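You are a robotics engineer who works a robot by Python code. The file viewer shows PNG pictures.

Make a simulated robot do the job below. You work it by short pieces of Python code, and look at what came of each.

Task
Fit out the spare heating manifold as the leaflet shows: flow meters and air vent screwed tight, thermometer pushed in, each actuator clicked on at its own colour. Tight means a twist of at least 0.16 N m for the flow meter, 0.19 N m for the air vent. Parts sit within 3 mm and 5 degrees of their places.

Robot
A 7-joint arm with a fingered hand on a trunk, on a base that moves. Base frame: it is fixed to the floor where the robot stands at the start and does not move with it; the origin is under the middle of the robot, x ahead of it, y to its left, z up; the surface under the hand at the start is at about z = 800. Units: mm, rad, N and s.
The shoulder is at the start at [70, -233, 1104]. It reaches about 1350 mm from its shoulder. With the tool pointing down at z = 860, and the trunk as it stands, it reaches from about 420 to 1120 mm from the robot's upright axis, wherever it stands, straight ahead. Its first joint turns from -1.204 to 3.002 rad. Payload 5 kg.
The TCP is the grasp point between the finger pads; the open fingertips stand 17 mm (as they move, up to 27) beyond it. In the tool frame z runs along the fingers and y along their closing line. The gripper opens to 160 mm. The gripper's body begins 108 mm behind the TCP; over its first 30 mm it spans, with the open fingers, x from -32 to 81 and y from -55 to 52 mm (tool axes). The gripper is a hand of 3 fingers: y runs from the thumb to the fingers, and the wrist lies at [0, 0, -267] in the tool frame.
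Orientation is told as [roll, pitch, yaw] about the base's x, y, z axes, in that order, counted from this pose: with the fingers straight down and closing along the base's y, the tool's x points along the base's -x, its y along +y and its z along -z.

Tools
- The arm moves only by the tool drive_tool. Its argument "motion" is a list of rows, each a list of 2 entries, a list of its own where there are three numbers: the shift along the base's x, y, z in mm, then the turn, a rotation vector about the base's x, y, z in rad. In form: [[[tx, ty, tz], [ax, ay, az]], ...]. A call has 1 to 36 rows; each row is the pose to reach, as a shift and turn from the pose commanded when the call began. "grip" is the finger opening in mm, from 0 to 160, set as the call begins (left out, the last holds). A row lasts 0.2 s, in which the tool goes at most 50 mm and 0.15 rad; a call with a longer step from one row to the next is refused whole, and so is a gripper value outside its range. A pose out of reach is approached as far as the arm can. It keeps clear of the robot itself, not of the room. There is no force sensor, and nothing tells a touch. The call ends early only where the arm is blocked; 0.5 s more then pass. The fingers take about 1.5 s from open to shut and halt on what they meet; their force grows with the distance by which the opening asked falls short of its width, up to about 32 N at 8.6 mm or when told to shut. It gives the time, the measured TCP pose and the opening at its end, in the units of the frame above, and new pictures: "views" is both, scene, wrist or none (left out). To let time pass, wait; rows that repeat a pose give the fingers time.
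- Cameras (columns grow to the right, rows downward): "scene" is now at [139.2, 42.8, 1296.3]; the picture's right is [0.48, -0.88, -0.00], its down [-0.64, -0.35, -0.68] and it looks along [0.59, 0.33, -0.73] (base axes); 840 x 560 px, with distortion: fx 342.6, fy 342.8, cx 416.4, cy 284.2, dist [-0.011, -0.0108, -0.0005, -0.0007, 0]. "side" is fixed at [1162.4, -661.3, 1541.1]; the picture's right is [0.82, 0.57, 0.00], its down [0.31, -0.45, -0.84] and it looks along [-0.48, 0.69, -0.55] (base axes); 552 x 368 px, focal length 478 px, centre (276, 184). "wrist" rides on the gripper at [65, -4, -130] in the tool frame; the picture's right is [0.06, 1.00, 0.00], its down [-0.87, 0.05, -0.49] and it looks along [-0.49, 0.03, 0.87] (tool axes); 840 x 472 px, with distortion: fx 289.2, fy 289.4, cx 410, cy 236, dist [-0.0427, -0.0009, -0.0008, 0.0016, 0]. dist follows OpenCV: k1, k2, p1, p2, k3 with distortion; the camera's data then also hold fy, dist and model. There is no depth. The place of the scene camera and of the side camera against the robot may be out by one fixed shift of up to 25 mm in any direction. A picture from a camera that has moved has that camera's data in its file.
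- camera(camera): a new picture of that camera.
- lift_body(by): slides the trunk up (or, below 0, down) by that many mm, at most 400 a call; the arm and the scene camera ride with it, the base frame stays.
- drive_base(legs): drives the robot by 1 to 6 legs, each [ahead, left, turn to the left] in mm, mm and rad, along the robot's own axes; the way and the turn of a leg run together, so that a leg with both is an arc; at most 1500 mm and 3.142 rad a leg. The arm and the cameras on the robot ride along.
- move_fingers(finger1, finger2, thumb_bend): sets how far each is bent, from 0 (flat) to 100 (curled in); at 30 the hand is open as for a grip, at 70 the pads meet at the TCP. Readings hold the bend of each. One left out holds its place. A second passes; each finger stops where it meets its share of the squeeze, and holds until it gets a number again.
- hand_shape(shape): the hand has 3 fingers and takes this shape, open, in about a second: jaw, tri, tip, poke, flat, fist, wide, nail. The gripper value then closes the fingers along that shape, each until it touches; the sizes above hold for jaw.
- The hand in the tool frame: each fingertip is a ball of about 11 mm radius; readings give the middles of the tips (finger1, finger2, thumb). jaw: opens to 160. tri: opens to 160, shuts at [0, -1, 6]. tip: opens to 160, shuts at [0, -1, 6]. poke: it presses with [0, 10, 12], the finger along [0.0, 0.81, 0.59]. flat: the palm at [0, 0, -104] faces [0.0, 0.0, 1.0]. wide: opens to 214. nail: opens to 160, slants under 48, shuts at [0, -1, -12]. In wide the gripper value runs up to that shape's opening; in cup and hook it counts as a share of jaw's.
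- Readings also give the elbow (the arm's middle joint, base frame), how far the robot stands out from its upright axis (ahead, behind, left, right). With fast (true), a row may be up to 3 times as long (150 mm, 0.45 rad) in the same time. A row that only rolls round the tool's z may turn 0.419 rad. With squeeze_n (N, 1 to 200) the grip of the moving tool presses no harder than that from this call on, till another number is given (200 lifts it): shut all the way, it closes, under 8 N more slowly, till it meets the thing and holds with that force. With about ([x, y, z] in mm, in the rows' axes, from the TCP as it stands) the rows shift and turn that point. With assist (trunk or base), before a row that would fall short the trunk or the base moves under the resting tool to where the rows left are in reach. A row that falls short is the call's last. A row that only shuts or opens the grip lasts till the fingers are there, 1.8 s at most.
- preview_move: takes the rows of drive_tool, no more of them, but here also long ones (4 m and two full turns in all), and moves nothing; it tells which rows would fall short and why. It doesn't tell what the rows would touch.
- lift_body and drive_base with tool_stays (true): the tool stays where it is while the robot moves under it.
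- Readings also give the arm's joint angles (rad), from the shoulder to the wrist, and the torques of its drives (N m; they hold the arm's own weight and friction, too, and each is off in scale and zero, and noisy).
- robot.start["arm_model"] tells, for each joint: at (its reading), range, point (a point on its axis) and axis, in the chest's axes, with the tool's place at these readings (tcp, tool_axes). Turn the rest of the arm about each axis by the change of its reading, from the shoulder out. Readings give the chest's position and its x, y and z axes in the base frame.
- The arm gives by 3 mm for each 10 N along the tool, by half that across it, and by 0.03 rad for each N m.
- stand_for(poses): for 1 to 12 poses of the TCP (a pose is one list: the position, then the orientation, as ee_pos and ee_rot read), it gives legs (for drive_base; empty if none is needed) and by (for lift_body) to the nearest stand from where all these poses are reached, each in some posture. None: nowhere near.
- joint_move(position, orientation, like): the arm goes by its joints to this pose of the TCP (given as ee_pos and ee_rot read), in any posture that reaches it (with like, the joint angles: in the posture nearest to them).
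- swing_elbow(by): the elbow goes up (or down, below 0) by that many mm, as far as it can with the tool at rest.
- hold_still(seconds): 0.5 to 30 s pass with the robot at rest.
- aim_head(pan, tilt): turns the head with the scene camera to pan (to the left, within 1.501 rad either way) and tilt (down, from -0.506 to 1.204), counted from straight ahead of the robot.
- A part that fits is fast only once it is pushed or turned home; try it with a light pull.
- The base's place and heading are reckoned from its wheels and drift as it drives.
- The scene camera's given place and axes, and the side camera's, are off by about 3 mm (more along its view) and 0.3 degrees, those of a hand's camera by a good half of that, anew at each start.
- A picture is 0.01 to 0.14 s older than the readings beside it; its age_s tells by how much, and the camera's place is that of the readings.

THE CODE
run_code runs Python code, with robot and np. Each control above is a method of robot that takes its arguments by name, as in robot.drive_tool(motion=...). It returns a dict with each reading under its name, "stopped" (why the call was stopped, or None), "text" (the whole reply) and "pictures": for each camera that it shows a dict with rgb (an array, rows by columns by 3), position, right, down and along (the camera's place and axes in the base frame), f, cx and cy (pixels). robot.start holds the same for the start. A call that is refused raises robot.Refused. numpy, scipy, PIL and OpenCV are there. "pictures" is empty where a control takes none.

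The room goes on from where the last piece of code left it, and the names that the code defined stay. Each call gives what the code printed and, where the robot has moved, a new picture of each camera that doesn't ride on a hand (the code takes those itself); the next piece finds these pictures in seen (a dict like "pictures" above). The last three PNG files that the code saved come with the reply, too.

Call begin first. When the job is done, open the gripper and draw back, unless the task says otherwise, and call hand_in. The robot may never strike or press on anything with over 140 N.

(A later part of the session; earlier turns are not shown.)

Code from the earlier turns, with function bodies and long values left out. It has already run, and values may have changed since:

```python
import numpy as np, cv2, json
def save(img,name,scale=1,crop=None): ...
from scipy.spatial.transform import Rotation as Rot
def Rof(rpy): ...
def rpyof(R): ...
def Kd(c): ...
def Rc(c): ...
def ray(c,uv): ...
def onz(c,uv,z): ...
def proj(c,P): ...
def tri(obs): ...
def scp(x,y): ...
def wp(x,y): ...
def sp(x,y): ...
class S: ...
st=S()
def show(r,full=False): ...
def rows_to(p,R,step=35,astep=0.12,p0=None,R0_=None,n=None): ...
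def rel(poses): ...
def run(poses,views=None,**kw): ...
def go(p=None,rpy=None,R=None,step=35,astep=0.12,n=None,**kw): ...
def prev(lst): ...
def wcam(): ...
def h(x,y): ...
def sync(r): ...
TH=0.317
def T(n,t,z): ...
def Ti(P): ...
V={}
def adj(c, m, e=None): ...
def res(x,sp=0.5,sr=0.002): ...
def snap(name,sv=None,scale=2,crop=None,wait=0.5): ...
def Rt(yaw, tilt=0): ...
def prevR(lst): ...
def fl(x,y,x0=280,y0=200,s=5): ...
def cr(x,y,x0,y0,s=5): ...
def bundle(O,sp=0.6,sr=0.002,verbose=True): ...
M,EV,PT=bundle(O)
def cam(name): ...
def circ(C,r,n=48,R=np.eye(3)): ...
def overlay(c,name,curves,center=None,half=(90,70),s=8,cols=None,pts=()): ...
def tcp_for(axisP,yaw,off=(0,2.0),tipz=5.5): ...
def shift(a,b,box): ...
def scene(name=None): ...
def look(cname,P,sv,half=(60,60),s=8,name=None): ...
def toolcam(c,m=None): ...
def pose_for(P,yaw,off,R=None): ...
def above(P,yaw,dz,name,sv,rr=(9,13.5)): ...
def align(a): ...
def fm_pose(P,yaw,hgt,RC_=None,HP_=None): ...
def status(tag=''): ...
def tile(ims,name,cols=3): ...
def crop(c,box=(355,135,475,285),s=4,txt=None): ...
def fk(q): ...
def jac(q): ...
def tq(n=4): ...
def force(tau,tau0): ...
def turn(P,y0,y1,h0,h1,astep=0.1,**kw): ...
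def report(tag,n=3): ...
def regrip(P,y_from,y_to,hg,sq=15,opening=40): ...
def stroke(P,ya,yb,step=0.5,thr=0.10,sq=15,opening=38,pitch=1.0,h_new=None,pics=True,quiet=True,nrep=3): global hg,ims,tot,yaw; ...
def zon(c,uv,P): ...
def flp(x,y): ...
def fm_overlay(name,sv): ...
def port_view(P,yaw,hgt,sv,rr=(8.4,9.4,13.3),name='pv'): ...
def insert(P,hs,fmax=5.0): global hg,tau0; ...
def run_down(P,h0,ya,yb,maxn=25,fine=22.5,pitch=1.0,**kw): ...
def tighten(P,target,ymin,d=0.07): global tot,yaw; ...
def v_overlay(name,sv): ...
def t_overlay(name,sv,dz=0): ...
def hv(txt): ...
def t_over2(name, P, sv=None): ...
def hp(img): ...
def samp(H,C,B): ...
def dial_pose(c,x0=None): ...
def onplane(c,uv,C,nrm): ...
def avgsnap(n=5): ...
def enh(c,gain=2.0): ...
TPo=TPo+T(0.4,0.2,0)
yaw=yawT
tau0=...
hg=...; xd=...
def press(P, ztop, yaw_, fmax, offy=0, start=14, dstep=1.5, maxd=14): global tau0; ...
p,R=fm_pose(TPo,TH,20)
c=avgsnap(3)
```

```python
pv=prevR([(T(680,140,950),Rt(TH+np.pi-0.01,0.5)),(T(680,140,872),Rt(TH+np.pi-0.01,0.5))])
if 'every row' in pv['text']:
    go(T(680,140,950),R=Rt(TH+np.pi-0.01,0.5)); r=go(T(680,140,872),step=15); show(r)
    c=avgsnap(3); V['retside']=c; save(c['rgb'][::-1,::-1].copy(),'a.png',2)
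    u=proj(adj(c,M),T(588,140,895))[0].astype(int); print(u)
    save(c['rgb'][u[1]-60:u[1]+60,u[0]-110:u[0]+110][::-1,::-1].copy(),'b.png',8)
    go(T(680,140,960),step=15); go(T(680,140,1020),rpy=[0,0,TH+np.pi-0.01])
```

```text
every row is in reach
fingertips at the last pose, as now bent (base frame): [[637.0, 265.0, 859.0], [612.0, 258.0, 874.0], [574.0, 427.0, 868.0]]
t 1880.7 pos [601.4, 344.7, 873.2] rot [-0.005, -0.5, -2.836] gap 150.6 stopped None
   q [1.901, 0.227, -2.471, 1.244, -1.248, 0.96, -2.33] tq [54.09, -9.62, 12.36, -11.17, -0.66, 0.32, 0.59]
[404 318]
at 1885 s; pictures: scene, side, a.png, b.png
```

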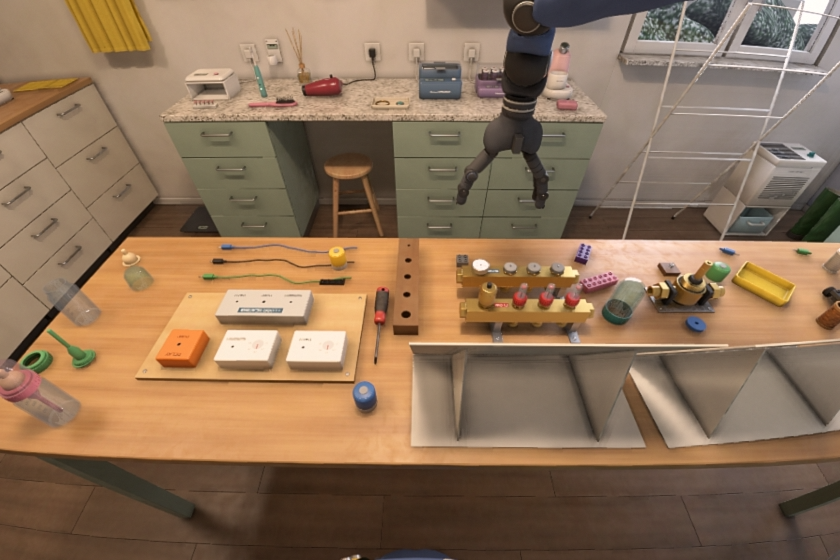

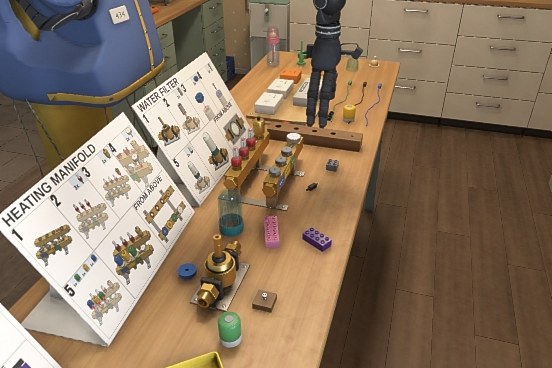

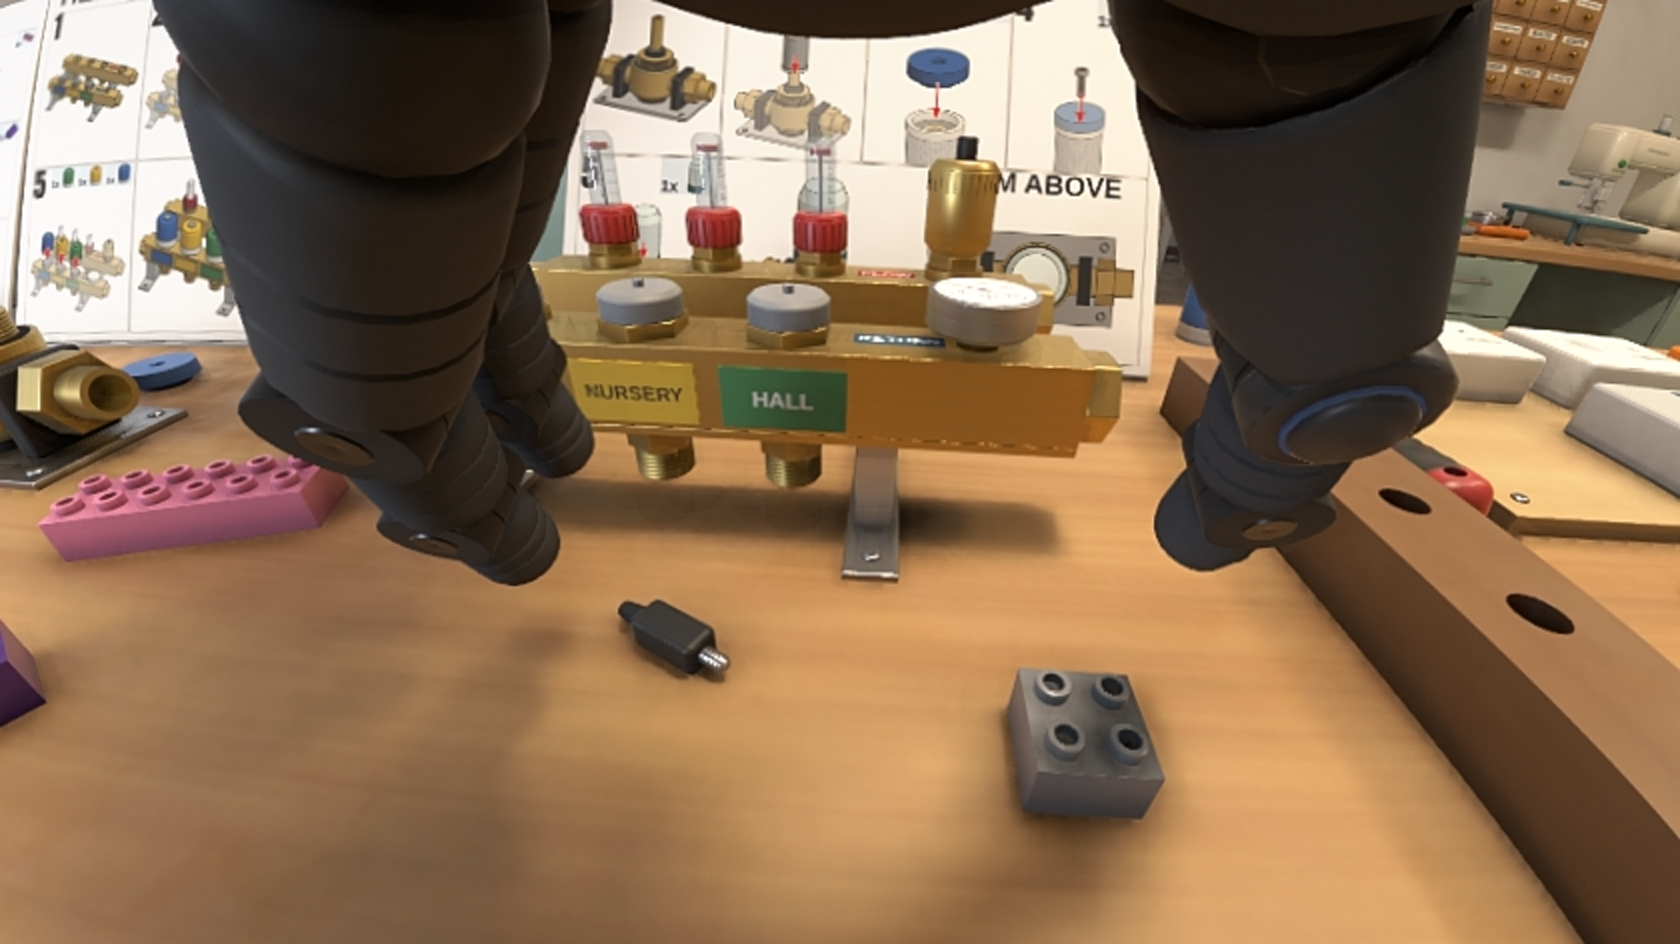

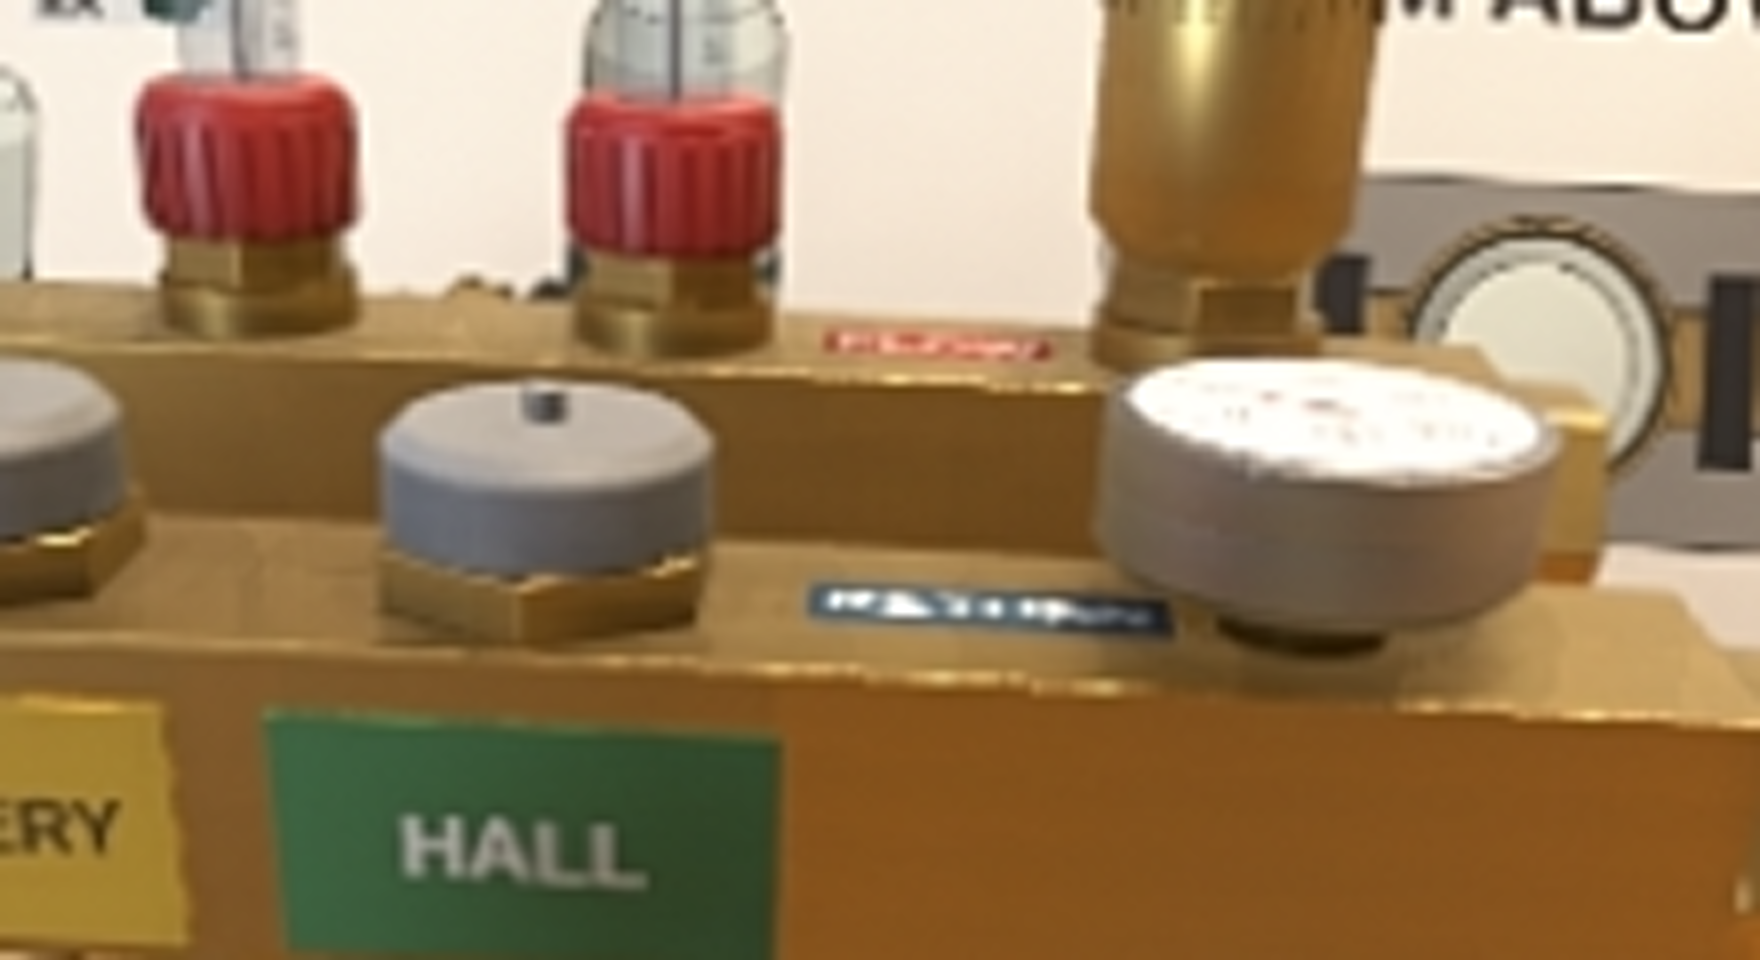

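```python
c=adj(V['retside'],M)
def flp(x,y): return (u[0]+109-((x+.5)/8-.5),u[1]+59-((y+.5)/8-.5))
def onn(uv,n): return Ti(onplane(c,uv,T(n,0,0),T(1,0,0)))
print('boss base front',onn(flp(1300,656),588.5+8),'dial bottom front',onn(flp(1340,632),588.5+20),'dial top front',onn(flp(1345,487),588.5+20),'hub',onn(flp(1322,405),588.5))
print('bar front edge',onn(flp(1300,702),588.5+18),onn(flp(540,660),588+18))
print('valve: hex corner base',onn(flp(520,640),588+15.5),'hex top',onn(flp(520,585),588+15.5),'adapter top edge',onn(flp(545,490),588+15),'pin top',onn(flp(545,390),588),'pin base',onn(flp(545,418),588))
print('adapter width',onn(flp(380,450),588),onn(flp(713,455),588))
print('flow boss base',onn(flp(675,358),483+13.3),'boss top',onn(flp(675,315),483+13.3),'collar top',onn(flp(675,105),483))
for k,p_ in (('fm1',(608,212)),('fm2',(713,214)),('fm3',(820,218))): print(k,onn((839-(p_[0]/2-.25),471-(p_[1]/2-.25)),483))
```

```text
boss base front [596.5  179.08 882.97] dial bottom front [608.5  179.91 889.57] dial top front [608.5  178.52 901.8 ] hub [588.5  179.31 903.34]
bar front edge [606.5  177.81 882.43] [606.   111.97 882.64]
valve: hex corner base [603.5  109.87 883.45] hex top [603.5  110.04 888.42] adapter top edge [603.   112.36 896.68] pin top [588.   110.3  901.23] pin base [588.   110.23 898.74]
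adapter width [588.    95.09 895.2 ] [588.   125.39 896.08]
flow boss base [496.3  113.08 882.48] boss top [496.3  113.08 887.83] collar top [483.   111.75 910.82]
fm1 [483.     2.14 908.16]
fm2 [483.    56.86 908.78]
fm3 [483.   111.57 908.85]
at 1885 s; pictures: none, as the robot has not moved
```

```python
for nm,(n_,t_) in (('green',(637,-455)),('yellow',(693,536)),('blue',(306,424))):
    for ps in (np.pi/2,):
        print(nm,ps); prevR([(T((680+n_)/2,(140+t_)/2,1150),Rof([0,0,TH+ps])),(T(n_,t_,1000),Rof([0,0,TH+ps])),(T(n_,t_,840),Rof([0,0,TH+ps]))])
```

```text
green 1.5707963267948966
every row is in reach
fingertips at the last pose, as now bent (base frame): [[670.0, -275.0, 834.0], [661.0, -247.0, 834.0], [829.0, -207.0, 836.0]]
yellow 1.5707963267948966
every row is in reach
fingertips at the last pose, as now bent (base frame): [[414.0, 684.0, 834.0], [406.0, 712.0, 834.0], [574.0, 752.0, 836.0]]
blue 1.5707963267948966
every row is in reach
fingertips at the last pose, as now bent (base frame): [[81.0, 457.0, 834.0], [73.0, 485.0, 834.0], [241.0, 525.0, 836.0]]
at 1885 s; pictures: scene, side
```

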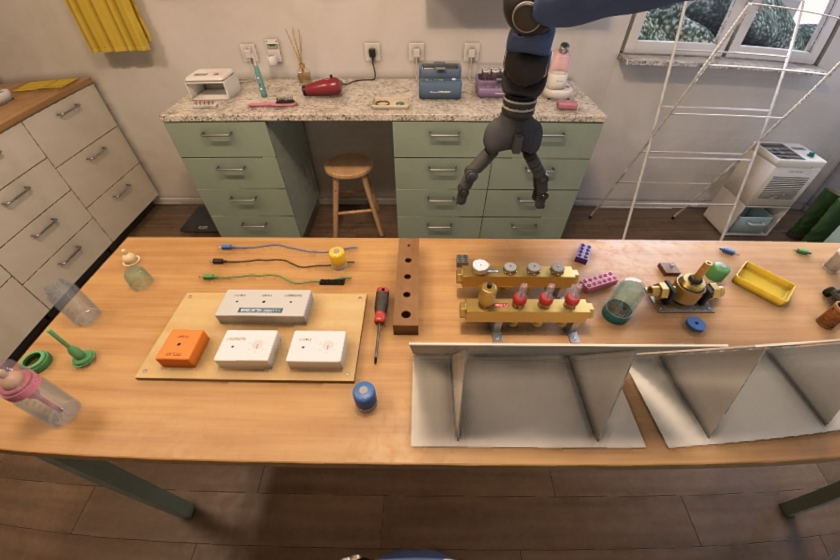

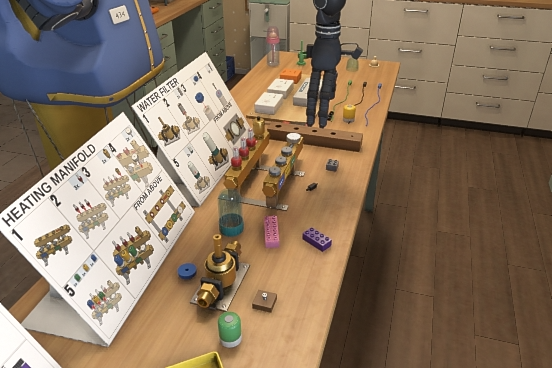

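```python
r=go(T(670,0,1080),rpy=[0,0,TH+2.6],grip=90); r=go(T(660,-440,1030),rpy=[0,0,TH+np.pi-0.01]); show(r)
r=go(T(660,-450,970)); snap('ga','a.png',1.5); status()
r=go(T(637,-455,970),rpy=[0,0,TH+np.pi/2]); snap('gb','b.png',1.5); status(); show(st.last)
robot.aim_head(pan=-0.6,tilt=0.7)
```

```text
t 1890.1 pos [759.7, -201.0, 1030.7] rot [-0.003, 0.007, -2.855] gap 89.7 stopped None
   q [2.271, 0.935, -2.576, 1.19, -1.326, 0.508, -2.991] tq [36.82, -38.61, 16.0, -11.34, 0.43, -0.08, 0.59]
 err [ 0.06 13.29  0.  ] rot err [  5.  -6. -20.] z 970.0 gap 89.7 tq [36.2, -34.32, 15.88, -11.09, 0.33, -0.1, 0.37]
 err [ 0.73 12.14  2.6 ] rot err [ -4.   3. -17.] z 972.6 gap 89.7 tq [33.98, -32.07, 17.73, -7.14, 0.27, -0.39, 0.59]
t 1895.8 pos [744.0, -222.0, 972.6] rot [0.004, 0.003, 1.871] gap 89.7 stopped None
   q [2.103, 1.061, -2.307, 1.199, -1.419, 0.319, -1.485] tq [33.98, -32.07, 17.73, -7.14, 0.27, -0.39, 0.59]
at 1897 s; pictures: scene, side, a.png, b.png
```

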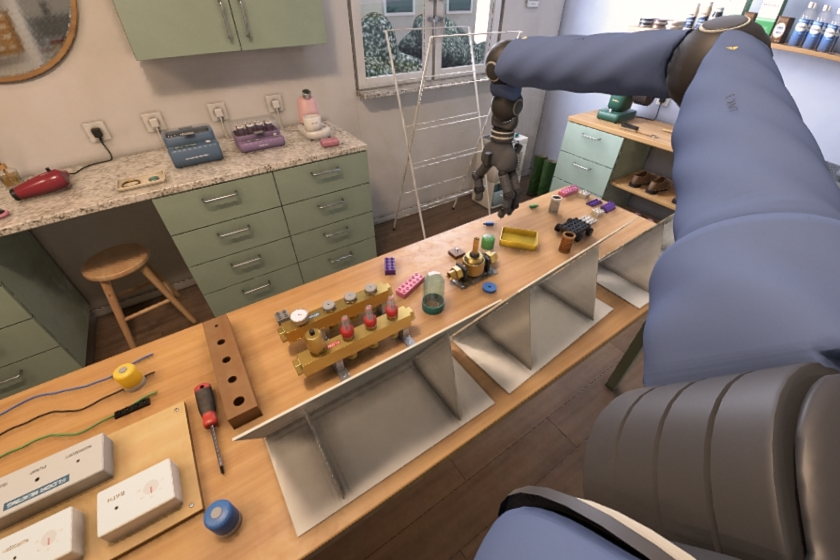

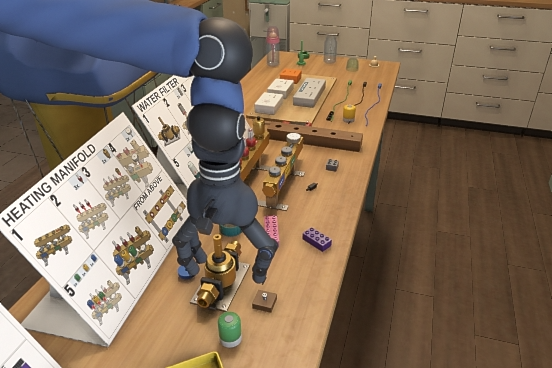

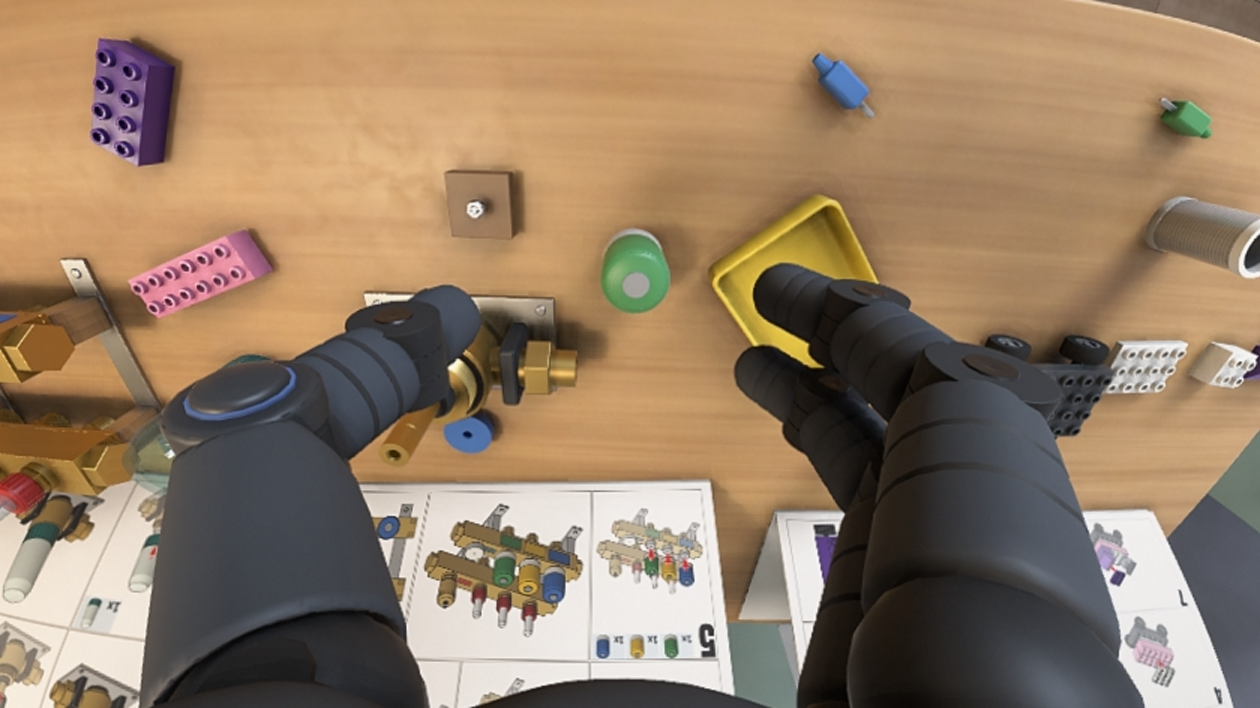

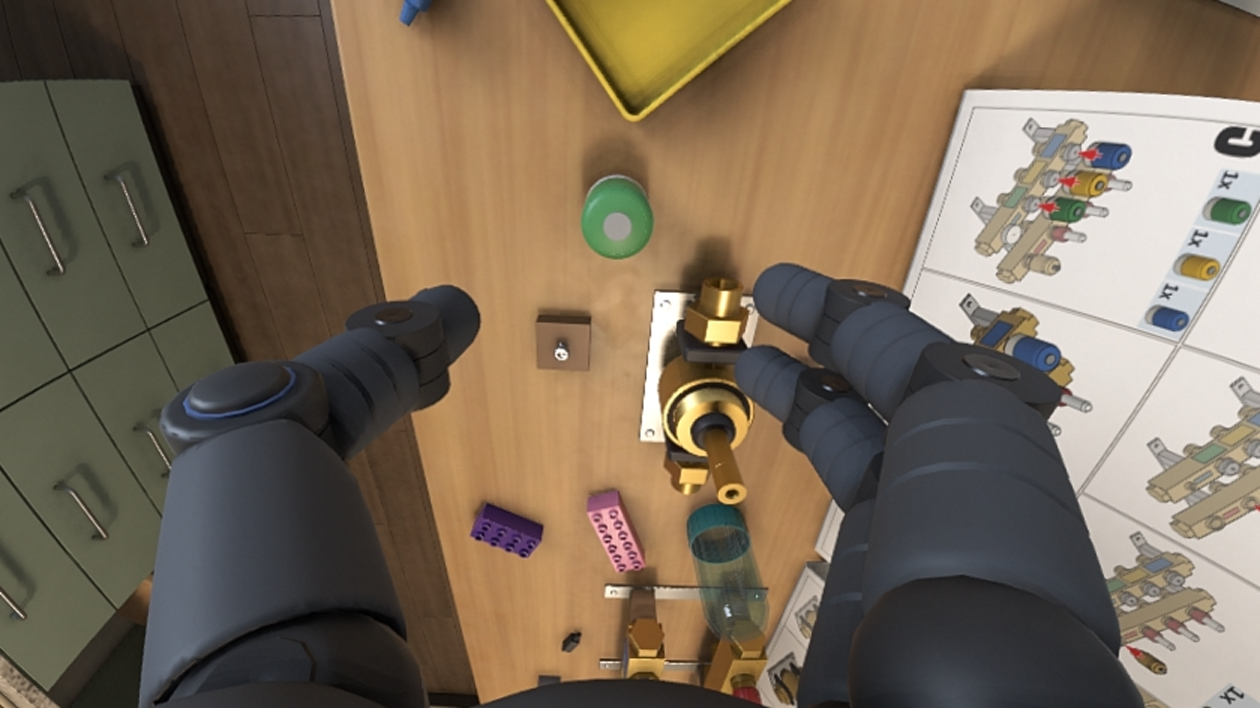

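```python
def resync(n=4):
    p0=st.p.copy(); E=[];Q=[]
    for k in range(n):
        go(p0+[0,0,3 if k%2==0 else 0]); r=robot.hold_still(seconds=0.5); st.last=r
        E.append(np.array(r['ee_pos'])-st.p); Q.append(Rot.from_matrix(Rof(r['ee_rot'])@st.R.T).as_rotvec())
    e=np.mean(E,0); q=np.mean(Q,0); q[:2]*=0.3
    st.p=st.p+e-[0,0,0.4]; st.R=Rot.from_rotvec(q).as_matrix()@st.R; print('resync',Ti(e),q*1000)
_run=run
def run(poses,views=None,**kw):
    r=_run(poses,views,**kw)
    if 'short' in r['text']:
        print('SHORT:',[l for l in r['text'].split('\n') if 'short' in l]); st.p=np.array(r['ee_pos'],float); st.R=Rof(r['ee_rot'])
    return r
resync()
G,e=tri([(cam('ga'),wp(636,285)),(cam('gb'),wp(617,227))]); print(Ti(G),e)
for k,uv,z in (('pipe',(720,280),835),('tray',(630,120),825)): print(k,Ti(onz(cam('gb'),wp(*uv),z)))
GA=G.copy(); GA[2]=802.5
AH=53.5
RC=np.eye(3); HP=np.array([1.4,2.4,5.5+33])   # actuator's foot in the tool frame
def a_over(name,P,sv=None,s=5):
    c=toolcam(V[name]); f=lambda X:(st.R.T@(X-st.p).T).T
    return overlay(c,sv,[f(circ(P+[0,0,AH],7.5)),f(circ(P+[0,0,AH-6],21)),f(circ(P+[0,0,0],20))],half=(85,85),s=s)
ps=TH+1.85
p,R=fm_pose(GA,ps,70); go(p,R=R,step=20,grip=62); snap('g'); status(); a_over('g',GA,'a.png',6)
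```

```text
resync [-0.89 12.49  0.95] [ -1.22   0.87 -16.8 ]
[ 635.68 -451.08  862.57] [0.54, 0.54]
pipe [ 567.86 -414.75  835.  ]
tray [ 631.05 -502.96  825.  ]
 err [-0.42  0.08 -0.9 ] rot err [-6.  1. -2.] z 910.1 gap 62.3 tq [35.82, -28.96, 16.98, -8.51, 0.1, -0.44, 0.65]
a.png origin 326 97 scale 6
at 1903 s; pictures: scene, side, a.png
```

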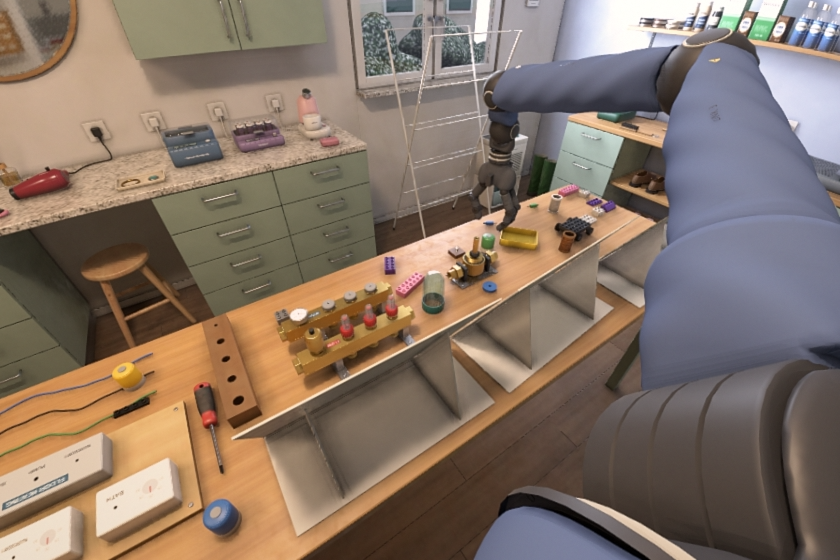

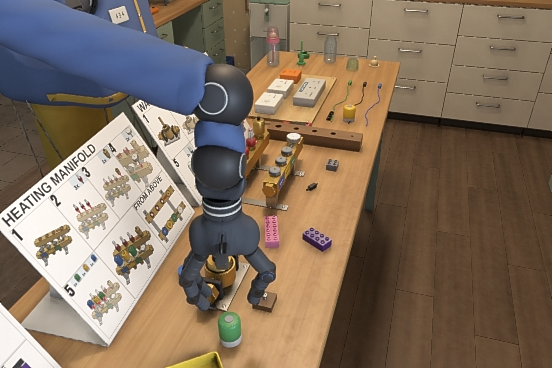

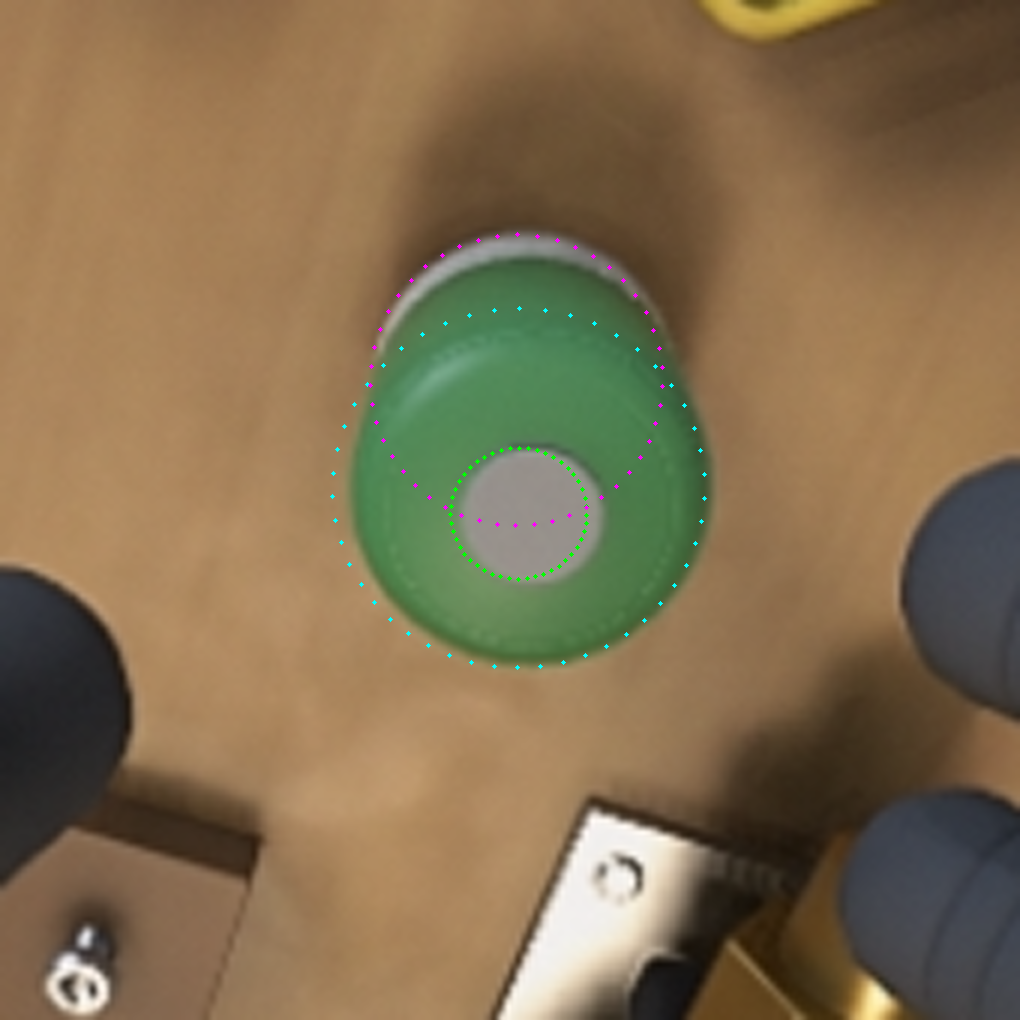

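```python
GA=GA+Rof([0,0,ps])@np.array([-0.2,1.3,0])
RC=align([0,-0.025,1]); HP=np.array([1.4,2.4-0.025*33,5.5+33])
def a_over(name,P,sv=None,s=5):
    c=toolcam(V[name]); f=lambda X:(st.R.T@(X-st.p).T).T
    return overlay(c,sv,[f(circ(P+[0,0,AH],7.7)),f(circ(P+[0,0,AH-6],20.2)),f(circ(P+[0,0,0],20))],center=proj(c,f(np.array([P+[0,0,28]])))[0],half=(85,85),s=s)
p,R=fm_pose(GA,ps,30); go(p,R=R,step=10,grip=54); snap('g'); status(); im1=a_over('g',GA)
p,R=fm_pose(GA,ps,0); go(p,R=R,step=6); snap('g'); status(); im2=a_over('g',GA)
tile([im1,im2],'a.png',2); save(V['g']['rgb'],'b.png',1.5)
```

```text
err [-0.09 -1.41  1.25] rot err [-5. -5. -4.] z 872.2 gap 53.4 tq [35.33, -26.14, 16.83, -8.19, 0.2, -0.39, 0.5]
 err [ 0.03  0.23 -0.95] rot err [-5. -1. -2.] z 840.0 gap 53.4 tq [36.59, -23.05, 17.18, -8.11, 0.17, -0.15, 0.56]
at 1907 s; pictures: scene, side, a.png, b.png
```

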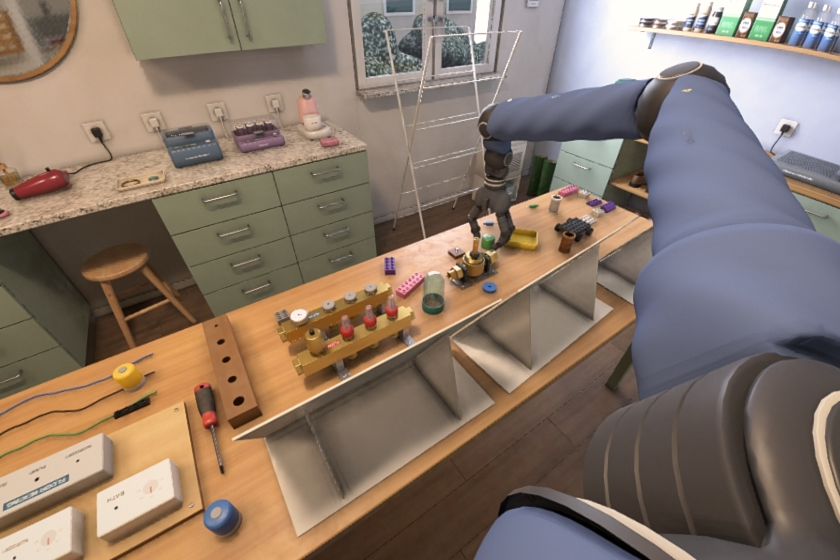

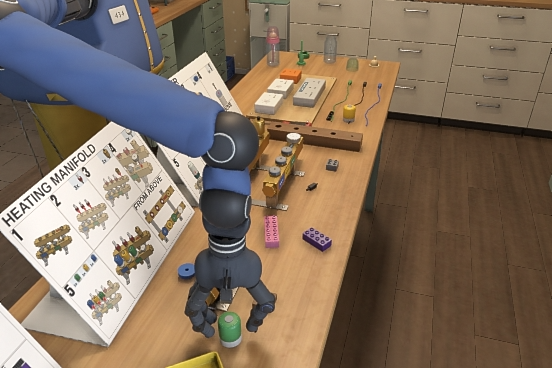

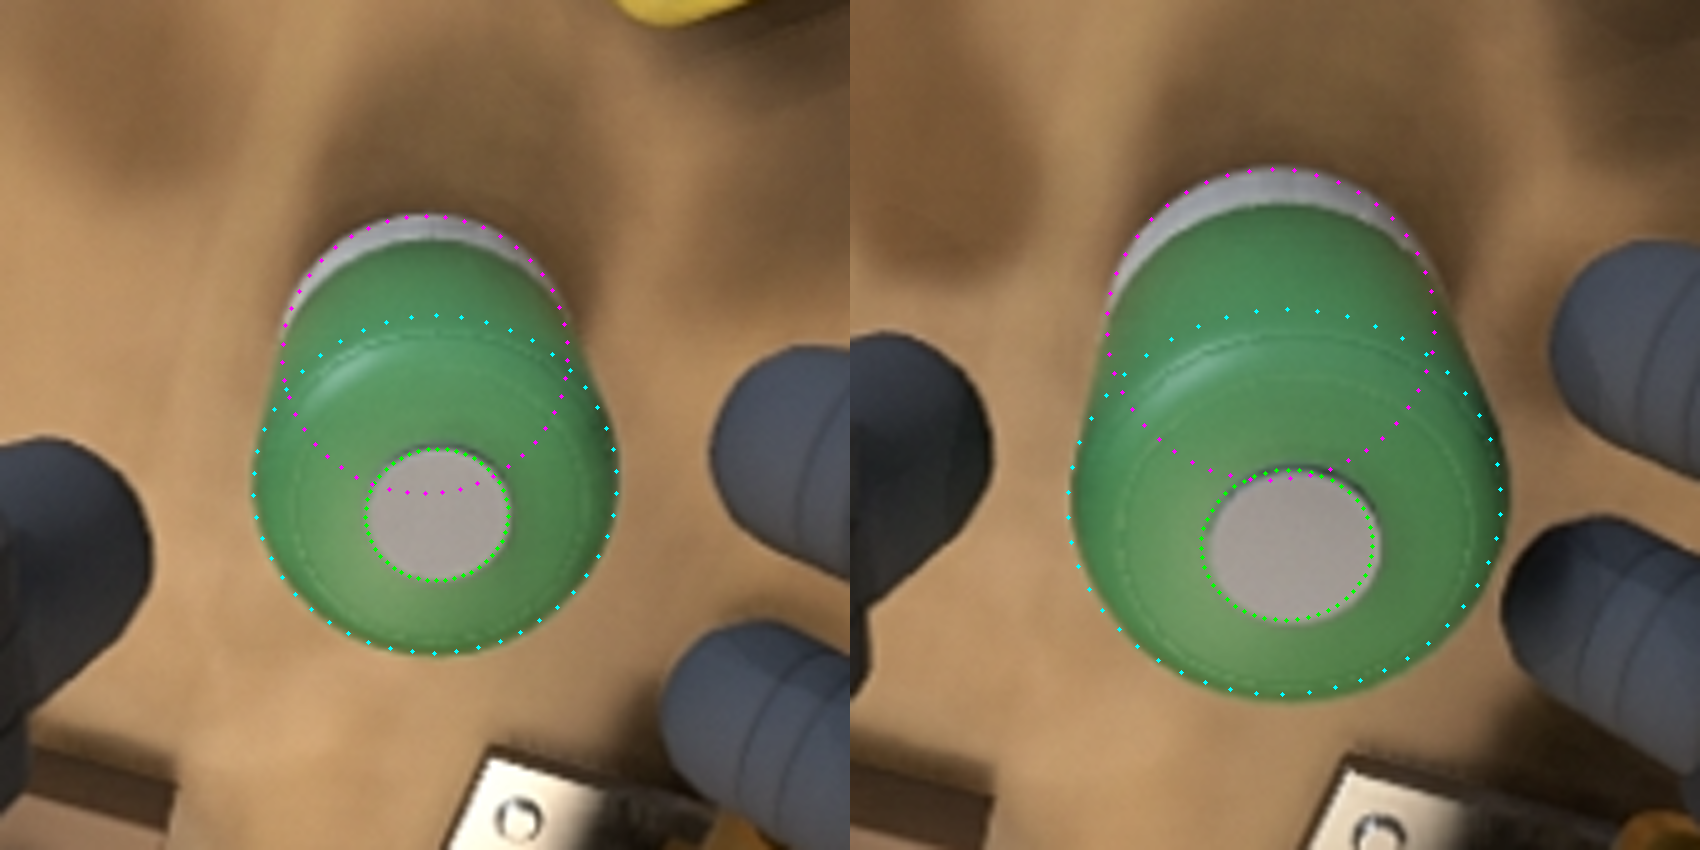

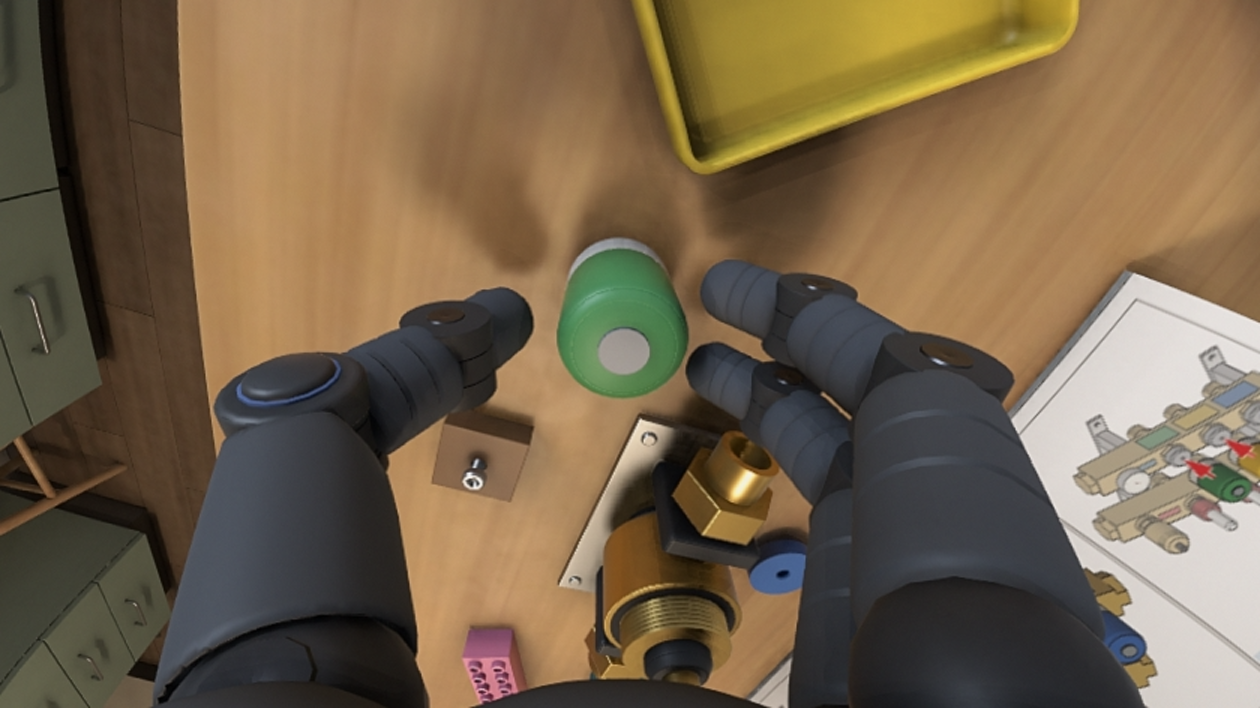

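```python
GA=GA+Rof([0,0,ps])@np.array([0,0.4,0]); p,R=fm_pose(GA,ps,0); go(p,R=R)
go(grip=0,squeeze_n=6); robot.hold_still(seconds=1); go(grip=0,squeeze_n=18); status()
def held_over(name,sv=None,s=5):
    c=toolcam(V[name]); B=RC.T; f=lambda z,r_: circ(HP-B[:,2]*z,r_,R=B)
    return overlay(c,sv,[f(AH,7.7),f(AH-6,20.2),f(0,20)],center=(413,216),half=(85,85),s=s)
snap('g'); im1=held_over('g')
go(st.p+[0,0,10],step=3); go(st.p+[0,0,30],step=8); snap('g',wait=1); status(); im2=held_over('g')
tile([im1,im2],'a.png',2)
```

```text
err [-1.23  0.15  0.65] rot err [-5. -1. -2.] z 841.6 gap 34.1 tq [37.2, -22.65, 17.61, -7.51, 0.07, -0.44, 0.62]
 err [-0.15  0.22  1.45] rot err [-4. -3. -3.] z 882.4 gap 34.1 tq [36.89, -25.24, 17.85, -7.58, 0.12, -0.27, 0.58]
at 1914 s; pictures: scene, side, a.png
```

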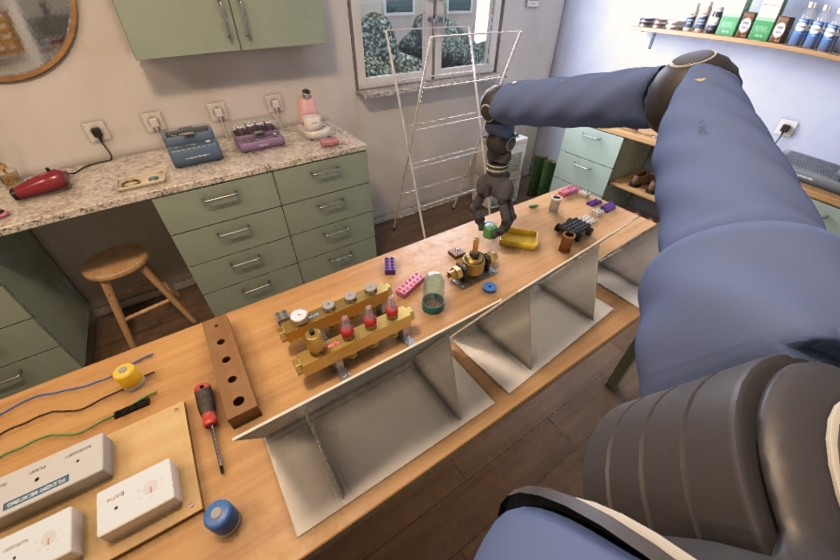

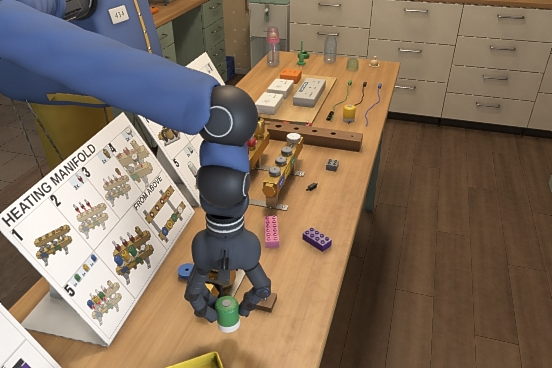

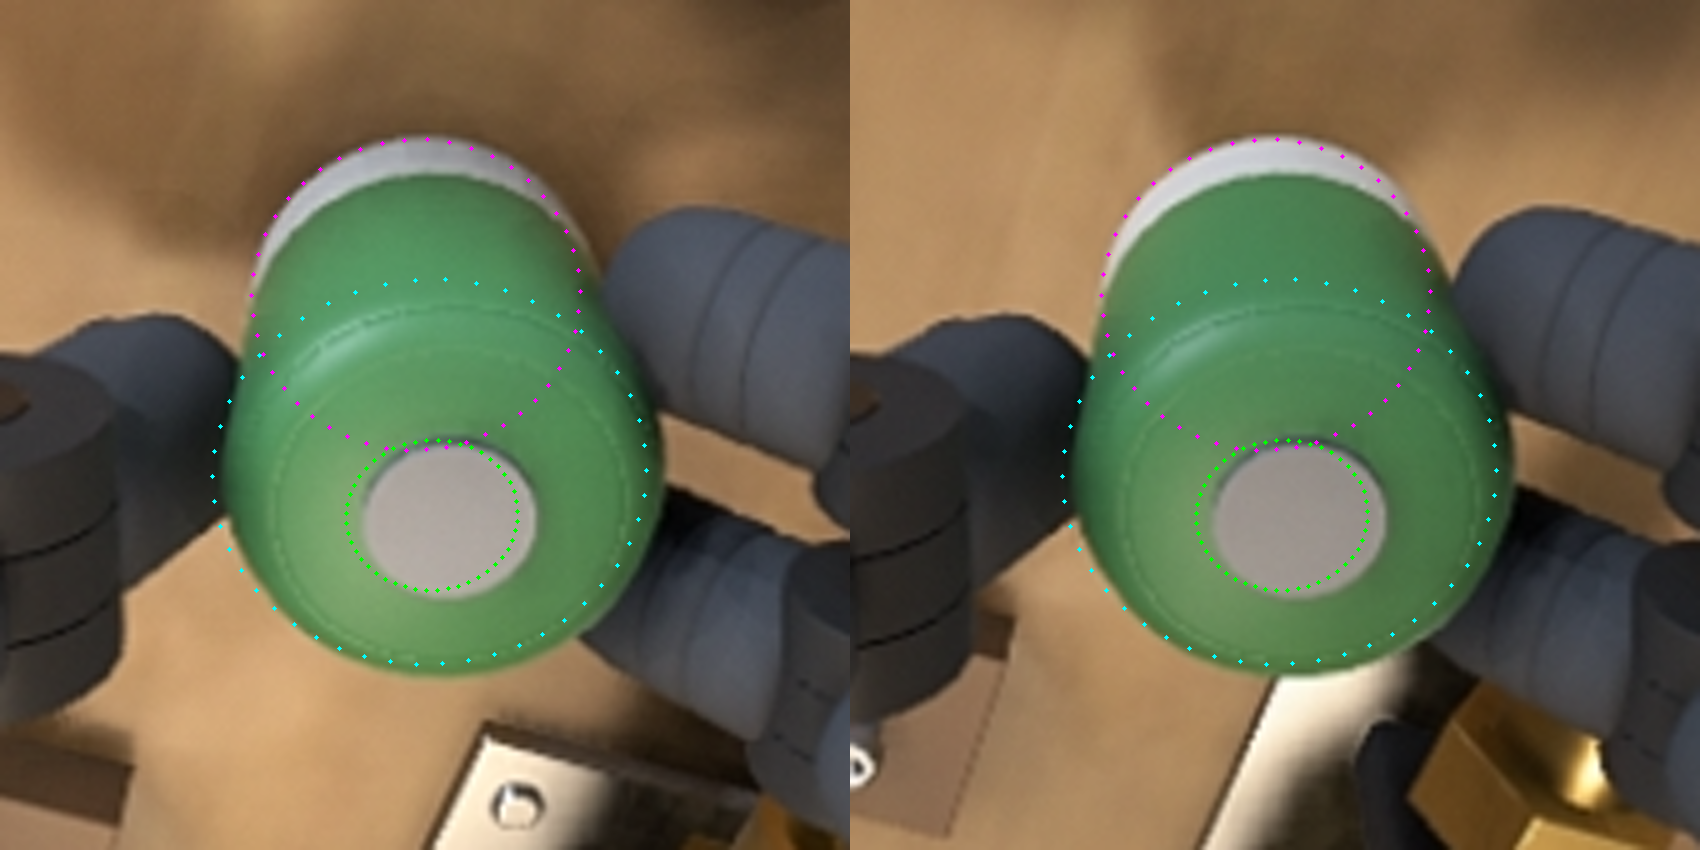

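```python
RC=align([0.004,-0.044,1]); HP=np.array([1.45,2.1,38.3])
go(st.p+[0,0,160],step=20)
V3=T(587.8,110.8,888.5); V2=T(587.3,56.0,888.5); V1=T(586.8,1.1,888.5)
p,R=fm_pose(V3,TH+np.pi/2,120); go(p,R=R,step=25); robot.aim_head(pan=-0.2,tilt=0.8)
def valve_view(P,yaw_,hgt):
    p,R=fm_pose(P,yaw_,hgt); go(p,R=R,step=15); c=snap('vv'); status()
    f=lambda X:(R.T@(X-p).T).T
    return overlay(toolcam(c),None,[f(circ(P+[0,0,12.7],1.8,12)),f(circ(P+[0,0,8.2],15.1))],half=(45,40),s=8)
ims=[valve_view(V3,TH+0.3,100),valve_view(V3,TH+np.pi/2,100),held_over('vv',s=4)]
tile(ims,'a.png',2)
```

```text
err [ 0.18 -0.35  1.42] rot err [ 0. 10.  1.] z 1028.1 gap 33.7 tq [40.68, -17.92, 19.35, -8.73, 0.35, -0.2, 0.55]
 err [ 0.41 -0.15  1.42] rot err [-1. -0. -6.] z 1028.1 gap 33.7 tq [41.32, -16.8, 18.09, -9.47, 0.1, -0.12, 0.62]
at 1929 s; pictures: scene, side, a.png
```

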